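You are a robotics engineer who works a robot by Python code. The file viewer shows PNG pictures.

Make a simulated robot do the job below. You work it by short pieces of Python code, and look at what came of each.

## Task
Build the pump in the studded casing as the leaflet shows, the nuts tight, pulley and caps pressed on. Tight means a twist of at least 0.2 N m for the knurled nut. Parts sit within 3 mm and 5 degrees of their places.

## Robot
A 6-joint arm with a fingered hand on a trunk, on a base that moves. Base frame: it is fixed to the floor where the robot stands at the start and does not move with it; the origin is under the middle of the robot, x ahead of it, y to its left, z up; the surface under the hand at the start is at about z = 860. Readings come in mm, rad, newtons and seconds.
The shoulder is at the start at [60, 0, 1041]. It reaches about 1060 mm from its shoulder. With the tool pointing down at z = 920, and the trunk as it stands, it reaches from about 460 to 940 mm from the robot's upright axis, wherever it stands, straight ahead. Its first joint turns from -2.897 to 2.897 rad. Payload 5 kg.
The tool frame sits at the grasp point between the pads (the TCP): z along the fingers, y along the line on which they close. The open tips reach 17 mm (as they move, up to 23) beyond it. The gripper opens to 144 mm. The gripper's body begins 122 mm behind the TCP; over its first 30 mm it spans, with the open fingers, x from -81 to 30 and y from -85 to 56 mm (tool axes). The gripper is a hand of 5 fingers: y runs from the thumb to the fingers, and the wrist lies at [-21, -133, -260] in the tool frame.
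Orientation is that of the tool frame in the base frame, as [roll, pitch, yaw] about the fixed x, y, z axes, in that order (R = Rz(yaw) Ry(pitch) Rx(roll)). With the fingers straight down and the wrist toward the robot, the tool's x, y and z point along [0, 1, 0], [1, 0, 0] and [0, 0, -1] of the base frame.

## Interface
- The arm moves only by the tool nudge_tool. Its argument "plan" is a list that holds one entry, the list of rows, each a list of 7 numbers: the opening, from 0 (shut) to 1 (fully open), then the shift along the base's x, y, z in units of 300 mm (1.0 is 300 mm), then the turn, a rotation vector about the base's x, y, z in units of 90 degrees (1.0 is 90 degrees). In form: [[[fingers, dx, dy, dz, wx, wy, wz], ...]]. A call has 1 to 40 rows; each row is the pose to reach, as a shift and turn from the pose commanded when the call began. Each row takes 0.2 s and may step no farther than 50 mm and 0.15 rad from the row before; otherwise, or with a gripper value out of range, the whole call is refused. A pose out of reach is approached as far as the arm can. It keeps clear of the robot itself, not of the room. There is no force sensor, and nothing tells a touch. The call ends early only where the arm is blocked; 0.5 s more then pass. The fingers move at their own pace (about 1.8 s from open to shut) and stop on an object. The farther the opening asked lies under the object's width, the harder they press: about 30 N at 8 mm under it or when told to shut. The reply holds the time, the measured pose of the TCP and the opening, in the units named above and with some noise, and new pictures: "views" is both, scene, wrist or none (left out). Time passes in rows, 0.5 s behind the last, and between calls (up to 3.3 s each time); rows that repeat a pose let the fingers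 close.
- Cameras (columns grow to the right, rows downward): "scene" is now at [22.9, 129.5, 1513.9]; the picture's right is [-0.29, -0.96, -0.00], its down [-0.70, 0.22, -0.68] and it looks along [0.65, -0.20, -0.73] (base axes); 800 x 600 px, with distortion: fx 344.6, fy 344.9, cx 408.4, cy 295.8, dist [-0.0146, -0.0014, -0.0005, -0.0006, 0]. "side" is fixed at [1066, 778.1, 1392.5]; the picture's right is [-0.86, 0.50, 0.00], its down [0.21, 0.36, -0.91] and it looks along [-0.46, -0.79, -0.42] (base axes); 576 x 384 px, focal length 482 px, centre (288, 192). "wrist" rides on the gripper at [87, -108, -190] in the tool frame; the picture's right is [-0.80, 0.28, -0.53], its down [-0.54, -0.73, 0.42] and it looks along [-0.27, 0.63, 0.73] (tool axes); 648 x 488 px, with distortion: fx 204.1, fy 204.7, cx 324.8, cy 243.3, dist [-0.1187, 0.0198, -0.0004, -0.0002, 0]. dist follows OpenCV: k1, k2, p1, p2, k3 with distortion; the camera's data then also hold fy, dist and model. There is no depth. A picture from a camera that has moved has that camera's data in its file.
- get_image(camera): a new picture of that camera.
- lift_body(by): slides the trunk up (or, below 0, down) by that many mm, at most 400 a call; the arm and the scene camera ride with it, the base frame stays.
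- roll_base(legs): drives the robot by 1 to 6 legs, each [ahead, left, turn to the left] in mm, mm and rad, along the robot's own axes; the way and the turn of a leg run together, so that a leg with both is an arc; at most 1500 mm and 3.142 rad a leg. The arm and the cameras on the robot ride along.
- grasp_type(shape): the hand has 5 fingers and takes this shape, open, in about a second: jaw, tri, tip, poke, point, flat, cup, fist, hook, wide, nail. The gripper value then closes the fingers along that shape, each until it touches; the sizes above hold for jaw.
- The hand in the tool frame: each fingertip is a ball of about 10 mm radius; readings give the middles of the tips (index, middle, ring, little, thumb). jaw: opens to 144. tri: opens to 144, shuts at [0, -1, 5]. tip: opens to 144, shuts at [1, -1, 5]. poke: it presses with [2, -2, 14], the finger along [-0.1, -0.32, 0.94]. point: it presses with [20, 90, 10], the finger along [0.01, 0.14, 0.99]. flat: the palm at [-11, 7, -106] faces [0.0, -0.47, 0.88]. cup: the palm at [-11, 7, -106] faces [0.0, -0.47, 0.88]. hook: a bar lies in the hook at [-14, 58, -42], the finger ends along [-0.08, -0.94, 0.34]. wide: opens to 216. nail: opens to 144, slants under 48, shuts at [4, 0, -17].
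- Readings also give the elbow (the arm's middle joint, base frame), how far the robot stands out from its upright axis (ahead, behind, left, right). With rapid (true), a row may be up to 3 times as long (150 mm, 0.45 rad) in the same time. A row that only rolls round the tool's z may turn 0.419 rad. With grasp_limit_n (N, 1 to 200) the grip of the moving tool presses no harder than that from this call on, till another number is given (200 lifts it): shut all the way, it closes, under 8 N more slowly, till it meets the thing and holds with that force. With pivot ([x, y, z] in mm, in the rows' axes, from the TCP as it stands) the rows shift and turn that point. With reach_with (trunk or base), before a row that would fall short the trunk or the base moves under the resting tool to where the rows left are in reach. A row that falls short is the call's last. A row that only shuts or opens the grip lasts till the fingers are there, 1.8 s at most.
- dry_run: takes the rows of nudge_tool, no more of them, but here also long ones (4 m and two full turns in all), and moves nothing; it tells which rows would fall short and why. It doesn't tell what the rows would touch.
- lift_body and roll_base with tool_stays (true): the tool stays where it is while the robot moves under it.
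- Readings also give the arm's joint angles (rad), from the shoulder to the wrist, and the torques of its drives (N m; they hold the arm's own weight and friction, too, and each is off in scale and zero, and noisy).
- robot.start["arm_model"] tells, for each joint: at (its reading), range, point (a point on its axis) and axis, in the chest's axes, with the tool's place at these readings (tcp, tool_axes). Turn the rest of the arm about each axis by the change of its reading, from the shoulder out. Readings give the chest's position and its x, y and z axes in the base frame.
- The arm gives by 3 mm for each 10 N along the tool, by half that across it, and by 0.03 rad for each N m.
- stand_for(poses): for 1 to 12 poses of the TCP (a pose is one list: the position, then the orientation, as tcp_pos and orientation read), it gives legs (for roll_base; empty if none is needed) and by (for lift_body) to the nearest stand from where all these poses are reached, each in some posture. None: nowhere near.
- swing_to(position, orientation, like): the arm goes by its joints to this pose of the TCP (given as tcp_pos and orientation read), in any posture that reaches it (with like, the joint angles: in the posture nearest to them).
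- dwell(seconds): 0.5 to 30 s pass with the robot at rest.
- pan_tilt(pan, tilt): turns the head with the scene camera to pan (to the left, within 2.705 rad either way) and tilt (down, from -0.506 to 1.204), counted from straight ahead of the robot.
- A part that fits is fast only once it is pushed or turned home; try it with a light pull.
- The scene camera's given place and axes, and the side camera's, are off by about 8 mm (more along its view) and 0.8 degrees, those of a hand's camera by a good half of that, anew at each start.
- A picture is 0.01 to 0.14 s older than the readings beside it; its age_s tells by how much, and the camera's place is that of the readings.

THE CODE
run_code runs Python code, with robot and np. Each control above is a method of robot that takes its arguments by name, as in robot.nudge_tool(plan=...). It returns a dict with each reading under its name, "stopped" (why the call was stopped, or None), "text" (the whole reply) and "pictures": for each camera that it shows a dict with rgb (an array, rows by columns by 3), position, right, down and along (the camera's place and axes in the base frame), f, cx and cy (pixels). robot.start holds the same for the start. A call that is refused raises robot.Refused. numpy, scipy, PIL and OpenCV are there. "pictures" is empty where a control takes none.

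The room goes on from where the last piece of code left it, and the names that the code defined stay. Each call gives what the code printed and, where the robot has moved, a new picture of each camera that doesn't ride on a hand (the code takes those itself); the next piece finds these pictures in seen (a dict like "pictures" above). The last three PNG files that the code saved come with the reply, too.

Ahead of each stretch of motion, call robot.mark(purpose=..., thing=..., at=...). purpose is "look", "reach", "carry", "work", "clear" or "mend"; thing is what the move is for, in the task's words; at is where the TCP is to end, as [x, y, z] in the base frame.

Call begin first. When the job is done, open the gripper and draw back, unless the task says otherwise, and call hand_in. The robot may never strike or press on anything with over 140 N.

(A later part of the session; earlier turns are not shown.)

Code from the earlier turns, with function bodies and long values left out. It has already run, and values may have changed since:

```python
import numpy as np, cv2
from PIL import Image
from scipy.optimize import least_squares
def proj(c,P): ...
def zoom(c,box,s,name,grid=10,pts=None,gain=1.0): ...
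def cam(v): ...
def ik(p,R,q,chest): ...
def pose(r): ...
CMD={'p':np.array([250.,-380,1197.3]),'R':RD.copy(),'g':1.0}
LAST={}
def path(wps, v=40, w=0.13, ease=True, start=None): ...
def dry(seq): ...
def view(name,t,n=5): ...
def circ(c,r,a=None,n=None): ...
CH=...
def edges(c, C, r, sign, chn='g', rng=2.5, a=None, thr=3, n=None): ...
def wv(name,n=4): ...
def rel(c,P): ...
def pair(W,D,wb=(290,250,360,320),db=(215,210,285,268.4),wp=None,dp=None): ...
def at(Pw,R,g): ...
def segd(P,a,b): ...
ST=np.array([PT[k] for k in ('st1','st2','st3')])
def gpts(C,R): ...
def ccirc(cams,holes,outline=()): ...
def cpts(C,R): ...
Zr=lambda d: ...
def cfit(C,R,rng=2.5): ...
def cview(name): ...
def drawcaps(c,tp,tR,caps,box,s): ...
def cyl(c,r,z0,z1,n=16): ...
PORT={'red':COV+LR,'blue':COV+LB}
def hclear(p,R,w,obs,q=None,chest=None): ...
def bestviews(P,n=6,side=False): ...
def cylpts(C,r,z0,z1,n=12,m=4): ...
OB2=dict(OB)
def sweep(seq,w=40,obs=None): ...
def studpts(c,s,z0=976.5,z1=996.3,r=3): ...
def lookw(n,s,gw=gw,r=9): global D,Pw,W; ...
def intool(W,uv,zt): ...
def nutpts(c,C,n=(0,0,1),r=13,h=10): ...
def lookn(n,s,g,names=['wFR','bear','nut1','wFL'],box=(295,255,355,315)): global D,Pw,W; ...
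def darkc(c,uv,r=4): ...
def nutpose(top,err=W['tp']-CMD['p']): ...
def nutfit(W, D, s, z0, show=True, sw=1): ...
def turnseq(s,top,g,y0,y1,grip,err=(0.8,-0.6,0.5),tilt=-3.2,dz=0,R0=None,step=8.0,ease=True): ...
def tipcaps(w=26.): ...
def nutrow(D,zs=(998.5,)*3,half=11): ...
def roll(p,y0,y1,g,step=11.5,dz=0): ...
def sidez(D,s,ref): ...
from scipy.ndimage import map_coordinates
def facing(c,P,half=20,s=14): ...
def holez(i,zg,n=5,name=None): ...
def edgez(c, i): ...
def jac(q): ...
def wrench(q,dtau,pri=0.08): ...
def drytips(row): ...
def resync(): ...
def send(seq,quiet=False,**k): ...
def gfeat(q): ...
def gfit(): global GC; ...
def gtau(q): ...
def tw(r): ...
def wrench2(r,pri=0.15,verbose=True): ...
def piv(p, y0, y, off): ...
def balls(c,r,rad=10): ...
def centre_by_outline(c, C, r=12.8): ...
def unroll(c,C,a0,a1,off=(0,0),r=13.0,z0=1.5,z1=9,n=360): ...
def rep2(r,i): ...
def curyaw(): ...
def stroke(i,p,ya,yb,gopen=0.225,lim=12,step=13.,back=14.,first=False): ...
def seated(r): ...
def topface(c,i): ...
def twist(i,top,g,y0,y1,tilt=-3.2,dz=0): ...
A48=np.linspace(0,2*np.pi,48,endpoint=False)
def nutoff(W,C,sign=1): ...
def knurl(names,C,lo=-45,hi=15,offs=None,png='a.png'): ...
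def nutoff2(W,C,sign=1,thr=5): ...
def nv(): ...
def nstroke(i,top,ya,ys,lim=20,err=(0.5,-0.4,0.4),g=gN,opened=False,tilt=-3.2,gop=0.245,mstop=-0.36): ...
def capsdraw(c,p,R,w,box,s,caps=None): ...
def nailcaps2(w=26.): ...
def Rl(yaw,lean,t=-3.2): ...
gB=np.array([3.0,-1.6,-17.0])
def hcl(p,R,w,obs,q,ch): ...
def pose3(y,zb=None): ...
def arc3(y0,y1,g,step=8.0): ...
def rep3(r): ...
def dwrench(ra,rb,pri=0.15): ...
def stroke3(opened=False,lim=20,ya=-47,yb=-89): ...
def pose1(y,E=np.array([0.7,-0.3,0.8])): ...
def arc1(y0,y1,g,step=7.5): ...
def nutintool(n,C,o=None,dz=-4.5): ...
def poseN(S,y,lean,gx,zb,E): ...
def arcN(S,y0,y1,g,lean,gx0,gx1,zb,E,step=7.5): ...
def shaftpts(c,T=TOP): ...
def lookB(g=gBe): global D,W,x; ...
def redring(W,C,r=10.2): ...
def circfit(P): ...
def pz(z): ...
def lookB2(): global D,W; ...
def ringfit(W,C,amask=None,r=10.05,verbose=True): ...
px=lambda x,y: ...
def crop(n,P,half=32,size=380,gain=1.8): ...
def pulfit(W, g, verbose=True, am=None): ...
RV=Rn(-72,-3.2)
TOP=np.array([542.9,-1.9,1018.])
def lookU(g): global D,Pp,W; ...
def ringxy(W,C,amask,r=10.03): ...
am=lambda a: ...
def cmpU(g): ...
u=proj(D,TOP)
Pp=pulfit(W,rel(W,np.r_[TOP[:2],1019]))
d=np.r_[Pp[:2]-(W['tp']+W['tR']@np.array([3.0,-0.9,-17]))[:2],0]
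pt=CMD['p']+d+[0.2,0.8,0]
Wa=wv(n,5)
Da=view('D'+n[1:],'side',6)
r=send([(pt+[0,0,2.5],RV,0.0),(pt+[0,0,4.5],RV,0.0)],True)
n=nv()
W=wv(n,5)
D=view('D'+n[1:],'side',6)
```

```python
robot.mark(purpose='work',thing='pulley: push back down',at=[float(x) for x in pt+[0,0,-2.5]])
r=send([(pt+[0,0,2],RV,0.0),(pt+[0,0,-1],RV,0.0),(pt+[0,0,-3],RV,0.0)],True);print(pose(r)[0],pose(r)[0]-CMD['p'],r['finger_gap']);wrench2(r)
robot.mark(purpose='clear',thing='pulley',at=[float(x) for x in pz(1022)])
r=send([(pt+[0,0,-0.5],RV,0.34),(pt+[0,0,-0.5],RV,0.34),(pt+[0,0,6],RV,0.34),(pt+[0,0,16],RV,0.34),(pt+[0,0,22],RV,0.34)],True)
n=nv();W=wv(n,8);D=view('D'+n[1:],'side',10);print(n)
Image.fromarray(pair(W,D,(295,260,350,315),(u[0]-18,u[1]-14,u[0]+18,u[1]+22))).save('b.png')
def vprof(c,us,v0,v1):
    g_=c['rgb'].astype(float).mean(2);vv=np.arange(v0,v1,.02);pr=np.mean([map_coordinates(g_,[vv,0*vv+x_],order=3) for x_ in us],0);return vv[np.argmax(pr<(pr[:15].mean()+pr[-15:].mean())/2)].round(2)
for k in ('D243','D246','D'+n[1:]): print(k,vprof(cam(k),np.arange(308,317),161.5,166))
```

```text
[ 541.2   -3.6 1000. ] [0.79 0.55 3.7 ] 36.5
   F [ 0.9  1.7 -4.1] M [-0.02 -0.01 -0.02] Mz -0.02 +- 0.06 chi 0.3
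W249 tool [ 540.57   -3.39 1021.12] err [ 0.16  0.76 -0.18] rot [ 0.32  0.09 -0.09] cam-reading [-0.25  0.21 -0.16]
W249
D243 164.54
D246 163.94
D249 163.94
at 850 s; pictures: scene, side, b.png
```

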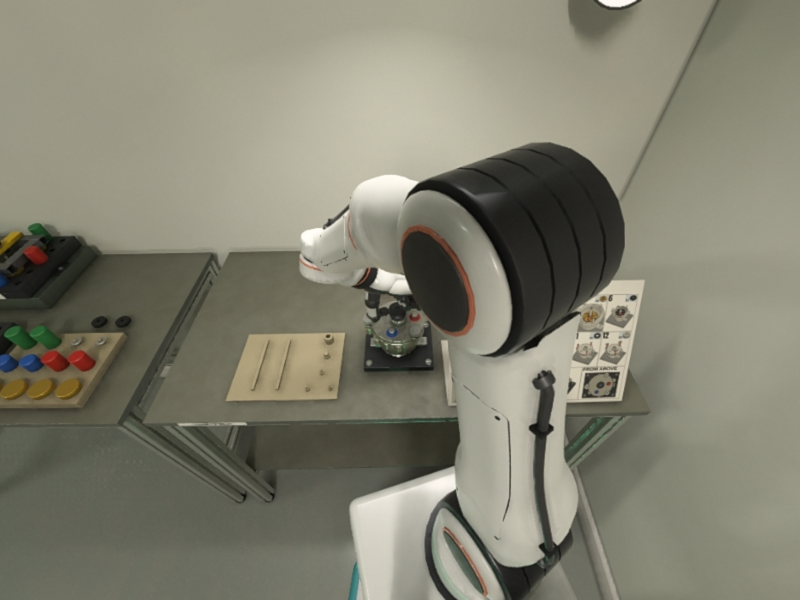

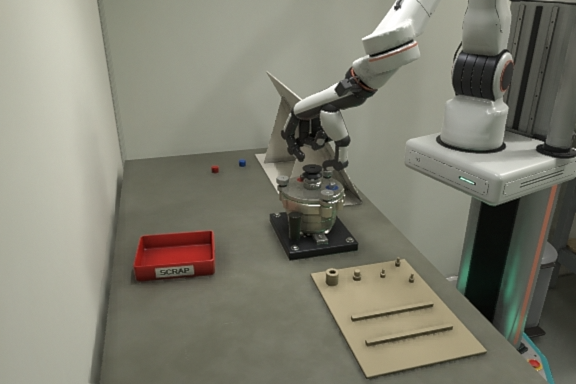

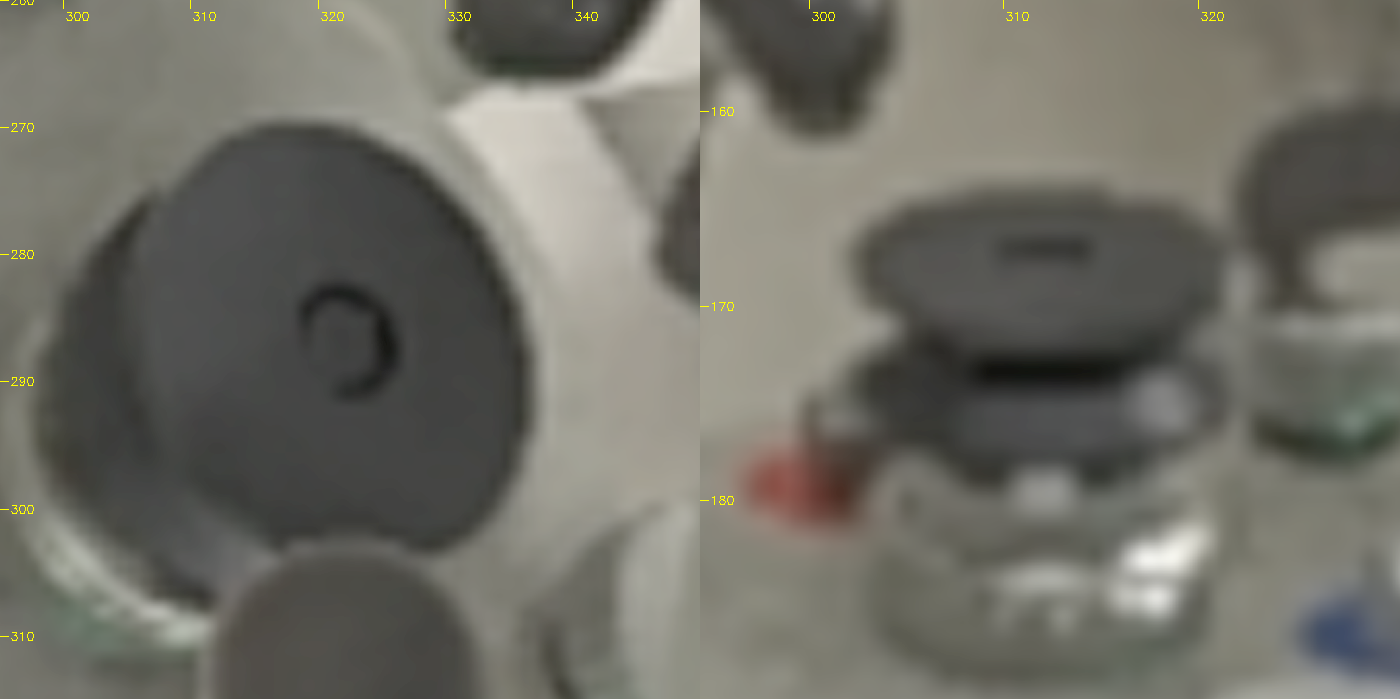

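```python
print(PORT,{k:(np.round(v.min(0)),np.round(v.max(0)),len(v)) for k,v in OB2.items() if k in('boss','shaft','st1','st2','st3','cover','ports')})
def disc(C,r,z): return np.vstack([np.c_[C[0]+q_*np.cos(A48[::2]),C[1]+q_*np.sin(A48[::2]),0*A48[::2]+z] for q_ in np.arange(r,0,-5.)])
OC={'leaf':OB2['leaf'],'pulley':np.vstack([disc(TOP,21,1019.3),disc(TOP,21,1003.5)[:24],disc(TOP,17,1011)[:24]]),'boss':np.vstack([disc([543.5,-1.9],19,990)[:24],disc([543.5,-1.9],19,983)[:24],disc([543.5,-1.9],14,998.5)[:24]])}
for i_,nm_ in enumerate(('st1','st2','st3')): OC[nm_]=np.vstack([disc(ST[i_],13,995),disc(ST[i_],13,988)[:24],disc(ST[i_],3,996.4)])
PR=np.array(PORT['red'][:2]);PBl=np.array(PORT['blue'][:2])
_n2=nailcaps2
def nailcaps3(w=26.):
    c=_n2(w);c[1]=(c[1][0],c[1][1],12);return c
handcaps=nailcaps3
ch=np.array([1.7,1.7,1171.2]);q0=np.array([-0.31,0.17,0,2.12,-1.18,1.22,1.75])
gC=np.array([3.3,-1.3,-19.7])
def scan(P,other,tops=(997,),leans=(0,),yaws=range(-210,1,10),w=28):
    ob=dict(OC);ob['other']=disc(other,10.3,992)
    for L in leans:
        for top in tops:
            out=[];q=q0.copy()
            for y in sorted(yaws,key=lambda y:abs(y+70)):
                R=Rl(y,L);p=at(np.r_[P,top],R,gC);qq,e=ik(p,R,q0,ch)
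                c=hcl(p,R,w,ob,qq,ch);k=min(c,key=lambda k:c[k][0]);out.append((y,c[k][0],k,c[k][1],round(e)))
            print('lean',L,'top',top,[o for o in sorted(out) if o[1]>-3])
print('red');scan(PR,PBl,(992,997))
print('blue');scan(PBl,PR,(992,997))
```

```text
{'red': array([539.58, -43.78, 976.5 ]), 'blue': array([509.57,  23.52, 976.5 ])} {'shaft': (array([537.,  -8., 990.]), array([ 549.,    4., 1018.]), 128), 'boss': (array([524., -21., 977.]), array([563.,  18., 990.]), 256), 'ports': (array([503., -50., 977.]), array([546.,  30., 988.]), 256), 'cover': (array([475., -70., 976.]), array([611.,  80., 976.]), 228), 'st1': (array([542.,  56., 982.]), array([568.,  82., 996.]), 48), 'st2': (array([582., -52., 982.]), array([608., -26., 996.]), 48), 'st3': (array([474., -42., 982.]), array([500., -16., 996.]), 48)}
red
lean 0 top 992 [(-150, -2, 'pulley', 10, 0), (-140, 0, 'boss', 0, 0), (-50, 1, 'boss', 0, 0)]
lean 0 top 997 [(-150, -2, 'st2', 1, 0), (-140, 1, 'boss', 0, 0), (-50, 1, 'boss', 0, 0)]
blue
lean 0 top 992 [(-170, 2, 'boss', 0, 0), (-160, 3, 'st1', 1, 0), (-90, 3, 'st3', 4, 0), (-80, -1, 'pulley', 4, 0)]
lean 0 top 997 [(-180, -2, 'boss', 0, 0), (-170, 2, 'boss', 0, 0), (-160, 4, 'st1', 1, 0), (-100, -2, 'st3', 4, 0), (-90, 4, 'pulley', 3, 0), (-80, -2, 'pulley', 4, 0)]
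at 850 s; pictures: none, as the robot has not moved
```

```python
def nailcaps4(w=26.):
    c=_n2(w);c[0]=(c[0][0],c[0][1],10);c[1]=(c[1][0],c[1][1],12);return c
handcaps=nailcaps4
def phases(P,other,L,y,tilt=-3.2):
    ob=dict(OC);ob['other']=disc(other,10.3,992);R=Rl(y,L,tilt);worst={}
    for nm_,w,tops in (('carry',17,(1018,1010,1003,998,993)),('open',25,(993,998,1003,1010)),('press',0,(1008,1002))):
        for top in tops:
            p=at(np.r_[P,top-2.7],R,gB)
            caps=[(p+R@np.array(A,float),p+R@np.array(B,float),r_) for A,B,r_ in handcaps(w)]
            for k,Pn_ in ob.items():
                d=[segd(Pn_,A,B)-r_ for A,B,r_ in caps];m=min(d)
                if k not in worst or m<worst[k][0]: worst[k]=(round(float(m),1),nm_,top,int(np.argmin(d)))
    return dict(sorted(worst.items(),key=lambda kv:kv[1][0])[:3])
for L in (0,-12):
    for y in (-40,-43,-46,-49,-143,-146,-149): print('red',L,y,phases(PR,PBl,L,y))
for L in (0,-12):
    for y in (-87,-90,-93,-96,-156,-160,-164): print('blue',L,y,phases(PBl,PR,L,y))
```

```text
red 0 -40 {'st3': (-2.8, 'open', 993, 1), 'leaf': (-1.7, 'carry', 1018, 15), 'pulley': (3.3, 'press', 1002, 1)}
red 0 -43 {'leaf': (-2.5, 'carry', 1018, 15), 'st3': (-0.2, 'open', 993, 1), 'pulley': (1.5, 'press', 1002, 1)}
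red 0 -46 {'leaf': (-3.3, 'carry', 1018, 15), 'pulley': (-0.3, 'press', 1002, 1), 'st3': (2.4, 'open', 993, 1)}
red 0 -49 {'leaf': (-4.0, 'carry', 1018, 15), 'pulley': (-2.1, 'press', 1002, 1), 'boss': (1.5, 'open', 993, 0)}
red 0 -143 {'pulley': (-0.1, 'press', 1008, 1), 'boss': (2.2, 'carry', 993, 0), 'st2': (4.3, 'open', 993, 1)}
red 0 -146 {'pulley': (0.0, 'carry', 993, 10), 'st2': (1.7, 'open', 993, 1), 'boss': (3.6, 'open', 993, 0)}
red 0 -149 {'pulley': (-0.9, 'open', 993, 10), 'st2': (-0.9, 'open', 993, 1), 'boss': (4.9, 'open', 993, 0)}
red -12 -40 {'st3': (-1.9, 'open', 993, 1), 'pulley': (2.6, 'press', 1008, 1), 'boss': (5.6, 'carry', 993, 0)}
red -12 -43 {'pulley': (0.6, 'press', 1002, 1), 'st3': (0.7, 'open', 998, 1), 'boss': (4.3, 'carry', 993, 0)}
red -12 -46 {'pulley': (-1.5, 'press', 1002, 1), 'boss': (2.8, 'carry', 993, 0), 'st3': (3.2, 'open', 998, 1)}
red -12 -49 {'pulley': (-3.6, 'press', 1002, 1), 'boss': (1.4, 'carry', 993, 0), 'st3': (5.7, 'open', 998, 1)}
red -12 -143 {'pulley': (0.6, 'press', 1002, 1), 'boss': (2.2, 'open', 993, 0), 'st2': (3.2, 'open', 993, 1)}
red -12 -146 {'st2': (0.6, 'open', 993, 1), 'pulley': (2.2, 'open', 1010, 0), 'boss': (3.5, 'open', 993, 0)}
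red -12 -149 {'st2': (-2.0, 'open', 993, 1), 'pulley': (3.4, 'open', 1010, 0), 'boss': (4.8, 'open', 993, 0)}
blue 0 -87 {'pulley': (-1.6, 'press', 1008, 4), 'boss': (3.3, 'carry', 993, 3), 'st3': (6.0, 'open', 993, 4)}
blue 0 -90 {'pulley': (0.2, 'press', 1002, 4), 'st3': (3.9, 'open', 993, 4), 'boss': (4.6, 'carry', 993, 3)}
blue 0 -93 {'pulley': (1.6, 'press', 1002, 4), 'st3': (1.9, 'open', 993, 4), 'boss': (5.9, 'carry', 993, 3)}
blue 0 -96 {'st3': (-0.1, 'open', 993, 4), 'pulley': (3.1, 'press', 1002, 4), 'boss': (7.2, 'carry', 993, 3)}
blue 0 -156 {'st1': (0.6, 'open', 993, 1), 'pulley': (6.1, 'press', 1008, 0), 'boss': (8.1, 'carry', 993, 0)}
blue 0 -160 {'st1': (3.9, 'open', 993, 1), 'pulley': (4.6, 'press', 1002, 0), 'boss': (6.6, 'open', 993, 0)}
blue 0 -164 {'pulley': (2.6, 'press', 1002, 1), 'boss': (4.8, 'open', 993, 0), 'st1': (7.2, 'open', 993, 1)}
blue -12 -87 {'pulley': (-4.1, 'press', 1002, 4), 'boss': (2.7, 'carry', 993, 4), 'st3': (7.0, 'open', 993, 4)}
blue -12 -90 {'pulley': (-2.2, 'press', 1002, 4), 'boss': (4.2, 'carry', 993, 3), 'st3': (4.9, 'open', 993, 4)}
blue -12 -93 {'pulley': (-0.4, 'press', 1008, 4), 'st3': (2.9, 'open', 993, 4), 'boss': (5.5, 'carry', 993, 3)}
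blue -12 -96 {'st3': (0.9, 'open', 993, 4), 'pulley': (1.4, 'press', 1008, 4), 'boss': (6.9, 'carry', 993, 3)}
blue -12 -156 {'st1': (1.6, 'open', 993, 1), 'pulley': (5.9, 'press', 1008, 0), 'boss': (8.2, 'carry', 993, 0)}
blue -12 -160 {'pulley': (4.3, 'press', 1002, 0), 'st1': (4.8, 'open', 993, 1), 'boss': (6.5, 'carry', 993, 0)}
blue -12 -164 {'pulley': (1.7, 'press', 1002, 1), 'boss': (4.7, 'carry', 993, 0), 'st1': (8.2, 'open', 998, 1)}
at 850 s; pictures: none, as the robot has not moved
```

```python
for L in (-6,-8,-10):
    for y in (-144,-145,-146): print('red',L,y,phases(PR,PBl,L,y))
LC=-8
OB2.pop('pul',None);OB2['pulley']=OC['pulley']
RC=np.array([581.9,-456.8,875.4]);BC=np.array([492.5,-462.2,875.4])
RR=Rl(-118,LC);gK=np.array([3.4,-1.3,-17.0]);ZK=872.6   # height of the fingertip centres when the nails stand on the table
PK=at(np.r_[RC[:2],ZK],RR,gK)-np.array([1.5,-1.5,1.2]);print(PK)
p0=CMD['p'].copy()
s1=path([((592,-16,1048),Rl(-80,-2),0.3),((660,-135,1046),Rl(-96,-5),0.26),((630,-330,990),Rl(-114,LC),0.22),(PK+[4,16,58],RR,0.21),(PK+[0,2,32],RR,0.21),(PK+[0,0,24],RR,0.21)],v=44)
s1+=[s1[-1]]
sweep(s1,40,OB2);dry(s1)
for y in (-105,-112,-120,-128):
    R=Rl(y,LC);p=at(np.r_[BC[:2],ZK],R,gK);q,e=ik(p,R,np.array([0.68,1.01,0,1.15,-1.15,1.02,1.43]),ch);print(y,{k:v for k,v in hcl(p,R,30,OB2,q,ch).items() if v[0]<100},q.round(2),round(e,1))
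```

```text
red -6 -144 {'pulley': (0.9, 'press', 1002, 1), 'boss': (2.6, 'open', 993, 0), 'st2': (2.9, 'open', 993, 1)}
red -6 -145 {'pulley': (1.5, 'press', 1002, 1), 'st2': (2.1, 'open', 993, 1), 'boss': (3.1, 'open', 993, 0)}
red -6 -146 {'st2': (1.2, 'open', 993, 1), 'pulley': (2.1, 'press', 1002, 1), 'boss': (3.5, 'open', 993, 0)}
red -8 -144 {'pulley': (1.0, 'press', 1002, 1), 'boss': (2.6, 'open', 993, 0), 'st2': (2.7, 'open', 993, 1)}
red -8 -145 {'pulley': (1.6, 'press', 1002, 1), 'st2': (1.9, 'open', 993, 1), 'boss': (3.1, 'open', 993, 0)}
red -8 -146 {'st2': (1.0, 'open', 993, 1), 'pulley': (2.2, 'press', 1002, 1), 'boss': (3.5, 'open', 993, 0)}
red -10 -144 {'pulley': (1.1, 'press', 1002, 1), 'st2': (2.5, 'open', 993, 1), 'boss': (2.6, 'open', 993, 0)}
red -10 -145 {'pulley': (1.7, 'press', 1002, 1), 'st2': (1.7, 'open', 993, 1), 'boss': (3.1, 'open', 993, 0)}
red -10 -146 {'st2': (0.8, 'open', 993, 1), 'pulley': (2.2, 'press', 1002, 1), 'boss': (3.5, 'open', 993, 0)}
[ 574.3  -454.6   855.14]
17 rows {'leaf': (44, 0), 'shaft': (24, 0), 'boss': (46, 0), 'ports': (54, 0), 'cover': (59, 0), 'st1': (42, 0), 'st2': (45, 0), 'st3': (72, 0), 'tray': (173, 5), 'plate': (163, 0), 'casing': (60, 0), 'post': (107, 0), 'peg': (196, 0), 'rcap': (14, 15), 'bcap': (57, 15), 'pulley': (17, 0)} q [ 0.51  1.    0.    1.16 -1.18  1.44  1.45] step 0.15
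every row is in reach
fingertips at the last pose, as now bent (base frame): [[563.0, -486.0, 896.0], [577.0, -446.0, 948.0], [561.0, -431.0, 966.0], [549.0, -421.0, 976.0], [596.0, -424.0, 895.0]]
-105 {'leaf': (24, 12), 'rcap': (64, 0), 'bcap': (1, 0)} [ 0.6   0.79  0.    1.64 -1.27  1.01  1.65] 0.0
-112 {'leaf': (20, 12), 'rcap': (58, 1), 'bcap': (1, 0)} [ 0.59  0.82  0.    1.57 -1.23  1.12  1.64] 0.0
-120 {'leaf': (14, 11), 'rcap': (51, 1), 'bcap': (1, 0)} [ 0.59  0.87  0.    1.48 -1.19  1.25  1.64] 0.0
-128 {'leaf': (11, 11), 'rcap': (44, 1), 'bcap': (1, 3)} [ 0.59  0.92  0.    1.39 -1.15  1.38  1.63] 0.0
at 850 s; pictures: scene, side
```

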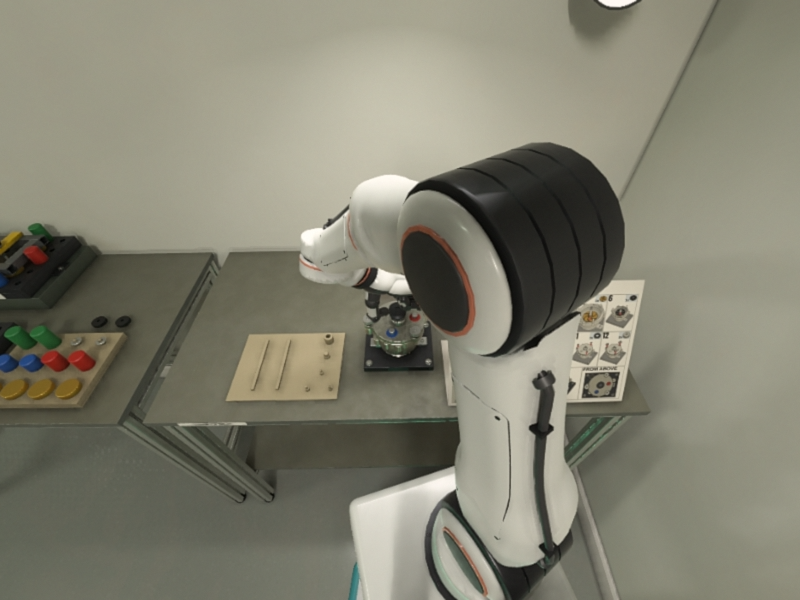

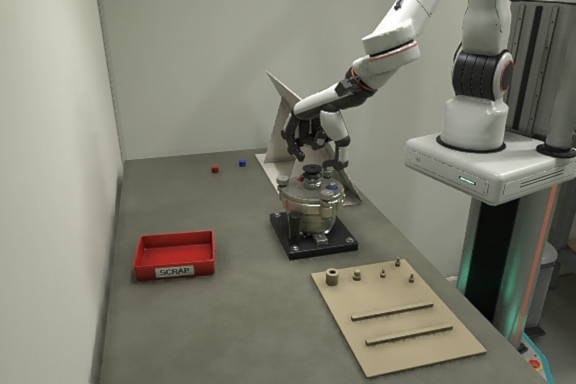

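```python
robot.mark(purpose='reach',thing='red cap',at=[float(x) for x in PK])
r=send(s1,True);print(pose(r)[0]-CMD['p'],r['finger_gap'],r['fingertips'][0],r['fingertips'][4])
def capfit(W,C,chn,show=True):
    v=W['position']-C;az=np.degrees(np.arctan2(v[1],v[0]))
    im=CH[chn](W['rgb'].astype(float));from scipy.optimize import minimize
    # outline of the whole cylinder: far half of the top edge, near half of the bottom edge
    x=np.array(C[:2],float)
    for rng in (3,1.5):
        E=[(z,)+edges(W,np.r_[x,z],10.3,-1,chn,rng,a_) for z,a_ in((C[2]-0.6,(az+95,az+265)),(C[2]-15,(az-85,az+85)))]
        f=lambda x:np.concatenate([((proj(W,circ(np.r_[x,z],10.3,a))-p)*N).sum(1) for z,a,p,N in E if len(a)])
        s=least_squares(f,x,loss='cauchy',f_scale=.25);x=s.x
    print('cap',x.round(2),'n',[len(e[1]) for e in E],'res',np.median(np.abs(s.fun)).round(2),'in tool',rel(W,np.r_[x,C[2]]).round(1));return np.r_[x,C[2]]
def cappts(c,P): return np.vstack([proj(c,circ(P,10.3,A48)),proj(c,circ(P-[0,0,15],10.3,A48[::2]))])
n=nv();W=wv(n,6);Pk=capfit(W,RC,'r')
Pm=W['tp']+W['tR']@gK;print('pinch',Pm,'shift',Pk[:2]-Pm[:2])
u=proj(W,RC);zoom(W,(u[0]-35,u[1]-40,u[0]+35,u[1]+30),10,'a.png',gain=1.4,pts=cappts(W,Pk))
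```

```text
[ 3.2  -0.7   0.56] 30.6 [2.9, 26.0, -15.5] [3.5, -27.0, -18.4]
W250 tool [ 577.72 -455.13  879.55] err [ 3.43 -0.53  0.41] rot [ 0.15 -0.1   0.1 ] cam-reading [ 0.44  0.34 -0.31]
cap [ 582.92 -456.83] n [40, 43] res 0.2 in tool [ 5.9 -1.1  3.3]
pinch [ 583.8  -455.86  895.82] shift [-0.88 -0.97]
at 855 s; pictures: scene, side, a.png
```

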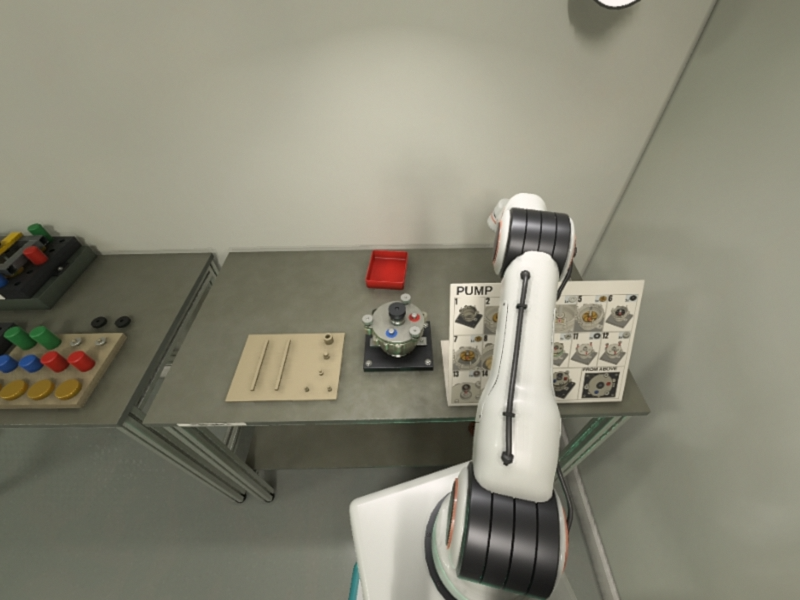

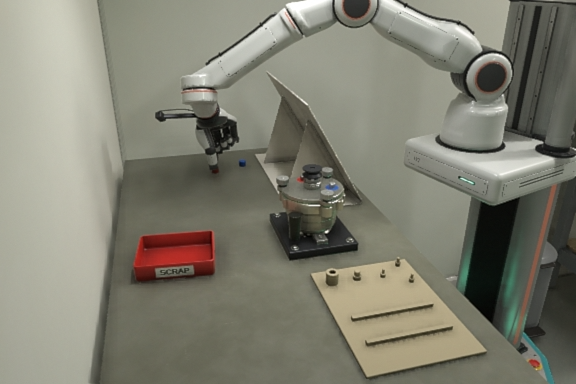

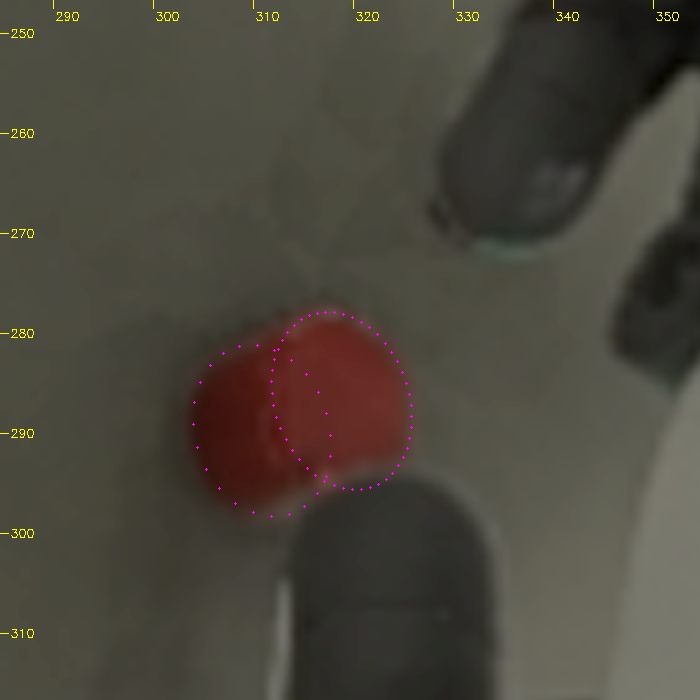

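```python
Pg=CMD['p']+np.r_[Pk[:2]-Pm[:2],0]+[0.5,0,0];Pg[2]=854.9
r=send(path([(Pg+[0,0,8],None,None),(Pg,None,None)],v=10),True);print(pose(r)[0],r['finger_gap']);wrench2(r)
n=nv();W=wv(n,5);Pk=capfit(W,RC,'r');Pm=W['tp']+W['tR']@gK;print('pinch',Pm,'shift',Pk[:2]-Pm[:2])
zoom(W,(300,255,360,315),10,'a.png',gain=1.4,pts=cappts(W,Pk))
```

```text
[ 574.2 -455.4  855.7] 31.3
   F [ 0.1 -0.6 -2.9] M [ 0.02 -0.    0.  ] Mz 0.00 +- 0.05 chi 0.8
W251 tool [ 574.8  -455.44  855.19] err [0.89 0.13 0.29] rot [ 0.19 -0.07  0.18] cam-reading [ 1.21 -0.07 -1.01]
cap [ 581.63 -456.59] n [43, 43] res 0.12 in tool [  3.7  -1.1 -21. ]
pinch [ 580.89 -456.17  871.46] shift [ 0.74 -0.41]
at 857 s; pictures: scene, side, a.png
```

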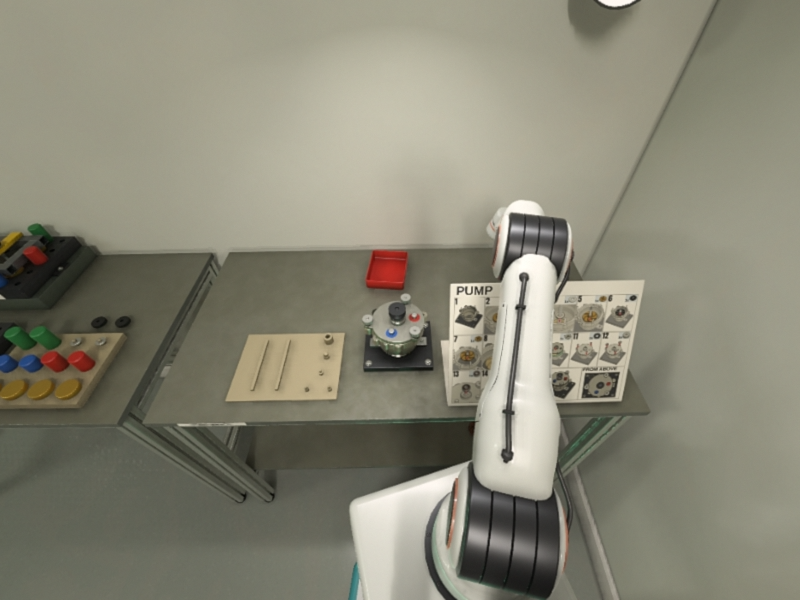

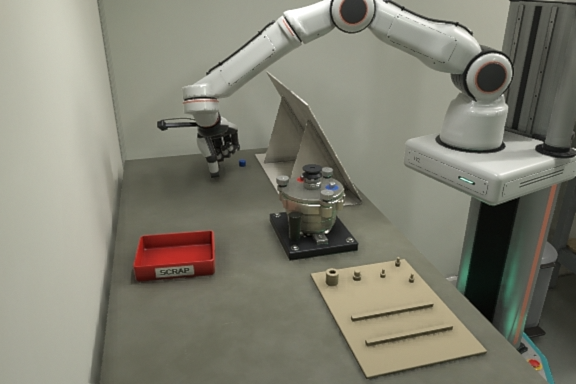

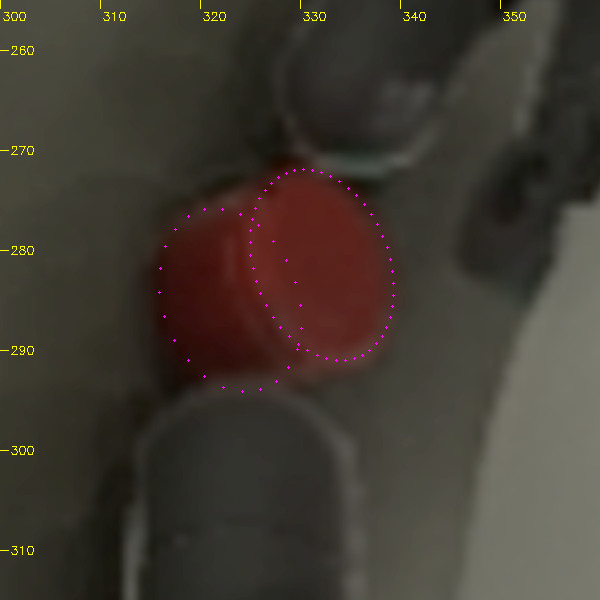

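```python
p0=CMD['p']+[0.5,-0.3,0.6]
robot.mark(purpose='carry',thing='red cap',at=[535.0,-42.0,976.0])
r=send([(p0,RR,0.0)]*3+[(p0+[0,0,z],RR,0.0) for z in (3,8,16,25)],True,grasp_limit_n=8);print(pose(r)[0],r['finger_gap'],r['fingertips'][0],r['fingertips'][4])
n=nv();W=wv(n,6);D=view('D'+n[1:],'side',5);Pk=W['tp']+W['tR']@np.array([3.2,-1.2,-20.2]);Pk=capfit(W,Pk,'r');u=proj(D,Pk)
Image.fromarray(pair(W,D,(305,255,355,305),(u[0]-16,u[1]-13,u[0]+16,u[1]+15),wp=cappts(W,Pk),dp=cappts(D,Pk)[::2])).save('a.png')
```

```text
[ 574.6 -456.5  880.3] 14.5 [3.6, 16.3, -16.5] [3.0, -19.6, -19.1]
W252 tool [ 574.89 -456.37  880.22] err [ 0.47 -0.51 -0.28] rot [ 0.22 -0.07  0.12] cam-reading [ 0.57  0.25 -0.15]
cap [ 580.22 -457.41] n [43, 28] res 0.24 in tool [  2.4  -0.5 -20.1]
at 859 s; pictures: scene, side, a.png
```

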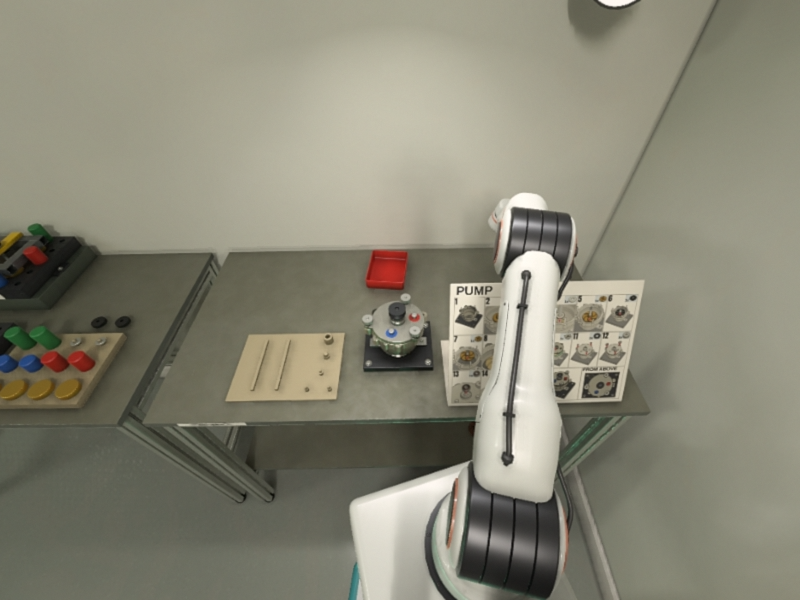

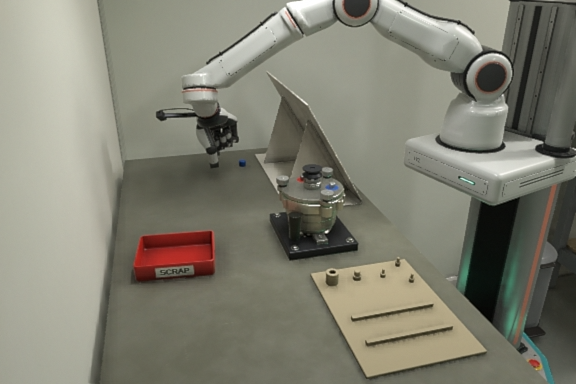

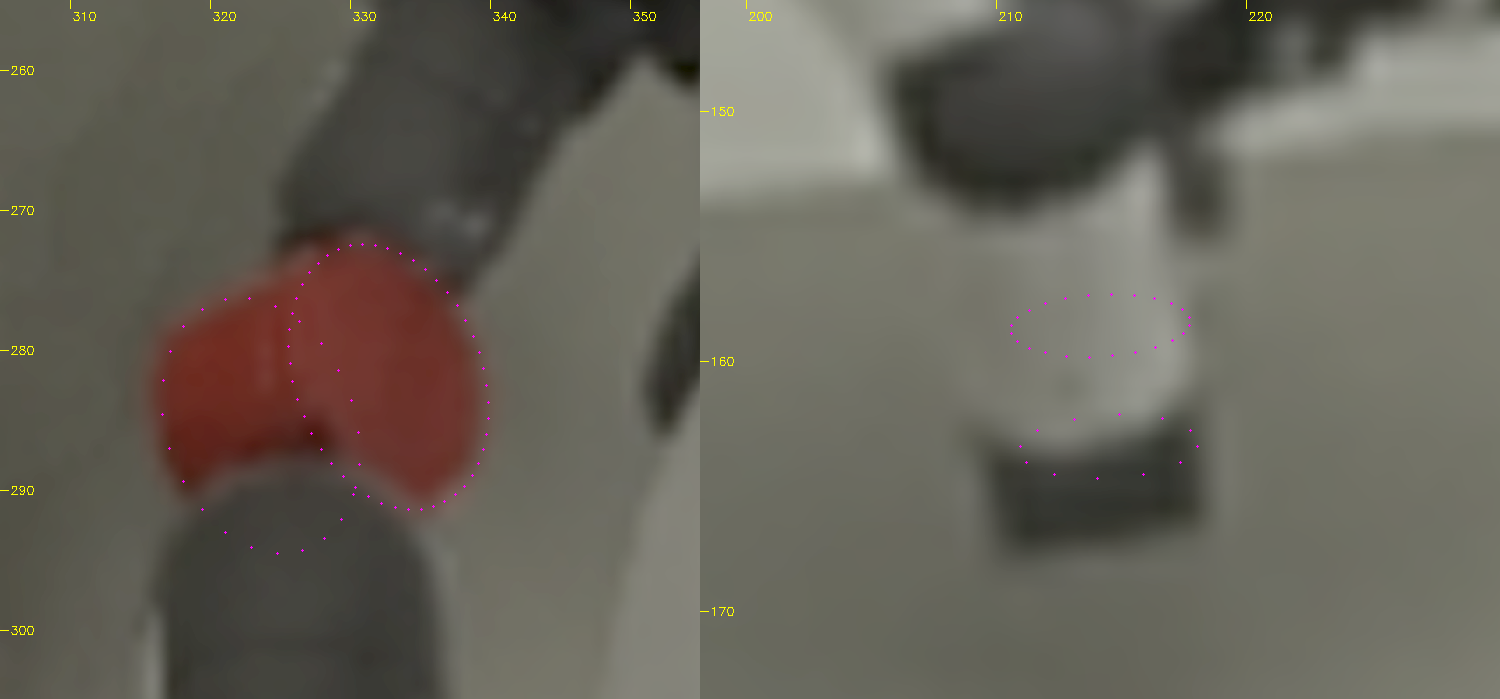

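```python
gR=np.array([2.6,-0.8,-20.3]);RP=Rl(-145,LC);p0=CMD['p'].copy()
PH=at(np.r_[PR,1011],RP,gR)-np.array([0.6,-0.3,0.5])+RP@np.array([2.0,0,0])*[1,1,0];print(PH)
s1=path([(p0+[8,14,40],None,None),((634,-330,995),Rl(-120,LC),None),((664,-135,1044),Rl(-130,LC),None),((600,-42,1040),Rl(-141,LC),None),(PH+[9,-1,30],RP,None),(PH+[1,-1,10],RP,None),(PH,RP,None)],v=42)
s1+=[s1[-1]]
OB3=dict(OB2);OB3.update(OC);OB3.pop('shaft');OB3.pop('rcap')
sweep(s1,17,OB3);dry(s1)
for top in (1011,1000,992):
    p=at(np.r_[PR,top],RP,gR);q,e=ik(p,RP,q0,ch);print(top,hcl(p,RP,17,OC,q,ch),hcl(p,RP,26,OC,q,ch)['leaf'])
```

```text
[535.44 -41.8  990.83]
18 rows {'leaf': (22, 15), 'boss': (11, 16), 'ports': (11, 16), 'cover': (20, 16), 'st1': (68, 16), 'st2': (7, 16), 'st3': (26, 16), 'tray': (164, 10), 'plate': (123, 16), 'casing': (22, 16), 'post': (80, 16), 'peg': (210, 16), 'bcap': (70, 0), 'pulley': (3, 16)} q [-0.05  0.62  0.    1.53 -0.94  2.04  1.91] step 0.19
every row is in reach
fingertips at the last pose, as now bent (base frame): [[527.0, -56.0, 1008.0], [543.0, -36.0, 1074.0], [533.0, -16.0, 1086.0], [526.0, -3.0, 1096.0], [556.0, -34.0, 1009.0]]
1011 {'leaf': (25, 13), 'pulley': (2, 0), 'boss': (10, 0), 'st1': (67, 1), 'st2': (9, 1), 'st3': (25, 3)} (25, 13)
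1000 {'leaf': (28, 13), 'pulley': (3, 0), 'boss': (5, 0), 'st1': (65, 1), 'st2': (3, 1), 'st3': (22, 4)} (28, 13)
992 {'leaf': (31, 13), 'pulley': (2, 10), 'boss': (3, 0), 'st1': (65, 1), 'st2': (2, 1), 'st3': (20, 6)} (31, 13)
at 859 s; pictures: scene, side
```

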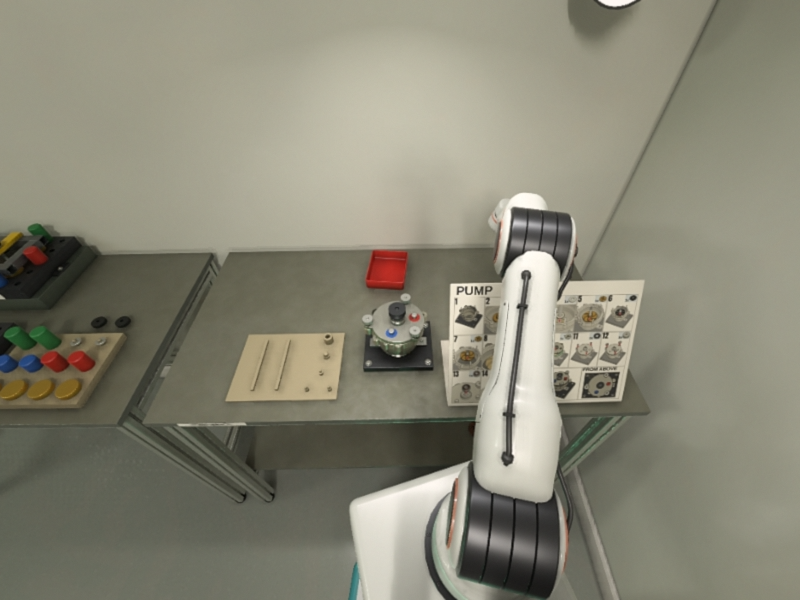

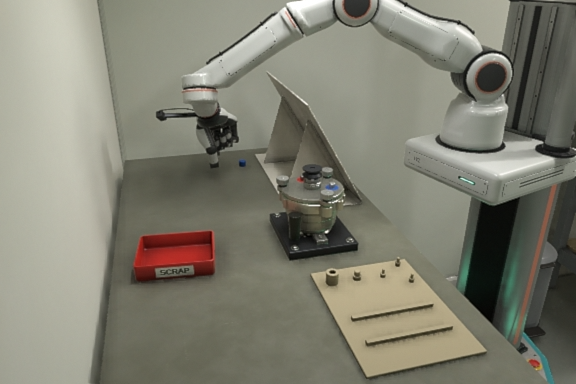

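```python
PH=at(np.r_[PR,1012],RP,gR)-np.array([0.6,-0.3,0.5])+RP@np.array([3.0,0,0])*[1,1,0]
s1=path([(p0+[8,14,40],None,None),((634,-330,995),Rl(-120,LC),None),((664,-135,1044),Rl(-130,LC),None),((600,-44,1042),Rl(-141,LC),None),(PH+[9,-2,32],RP,None)],v=42,ease=True)[:-1]
s1+=[(PH+d_,RP,0.0) for d_ in ([8,-2,30],[3,-1,18],[1,0,8],[0,0,2],[0,0,0])]
sweep(s1,17,OB3)
r=send(s1,True);print(pose(r)[0]-CMD['p'],r['finger_gap'],r['fingertips'][0],r['fingertips'][4]);wrench2(r)
def portpts(c,P): return np.vstack([proj(c,circ(np.r_[P,976.7],12.5,A48)),proj(c,circ(np.r_[P,987],6,A48[::2]))])
def lookK(P,chn,g):
    global W,D,Pk
    n=nv();W=wv(n,8);D=view('D'+n[1:],'side',8);Pk=W['tp']+W['tR']@g;u=proj(D,np.r_[P,995]);print(n,'cap top by the grip',Pk)
    Image.fromarray(pair(W,D,(290,260,350,320),(u[0]-20,u[1]-18,u[0]+20,u[1]+18),wp=np.vstack([cappts(W,Pk),portpts(W,P)]),dp=np.vstack([cappts(D,Pk)[::2],portpts(D,P)[::2]]))).save('a.png')
    Image.fromarray(pair(W,D,(290,260,350,320),(u[0]-20,u[1]-18,u[0]+20,u[1]+18))).save('b.png');Image.fromarray(W['rgb']).resize((1296,976)).save('c.png')
lookK(PR,'r',gR)
```

```text
20 rows {'leaf': (21, 16), 'boss': (13, 19), 'ports': (12, 19), 'cover': (21, 19), 'st1': (69, 18), 'st2': (8, 19), 'st3': (28, 18), 'tray': (164, 10), 'plate': (124, 19), 'casing': (23, 19), 'post': (81, 19), 'peg': (211, 19), 'bcap': (70, 0), 'pulley': (5, 17)} q [-0.05  0.62  0.    1.52 -0.94  2.05  1.91] step 0.14
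[0.59 1.01 0.27] 14.6 [3.6, 16.3, -16.5] [4.2, -21.2, -17.8]
   F [ 0.1  0.4 -0.1] M [0.02 0.02 0.03] Mz 0.03 +- 0.06 chi 3.5
W253 tool [537.04 -41.98 992.  ] err [1.03 0.63 0.17] rot [-0.05 -0.12  0.29] cam-reading [ 0.89 -0.75 -0.2 ]
W253 cap top by the grip [ 541.69  -45.24 1011.68]
at 864 s; pictures: scene, side, a.png, b.png, c.png
```

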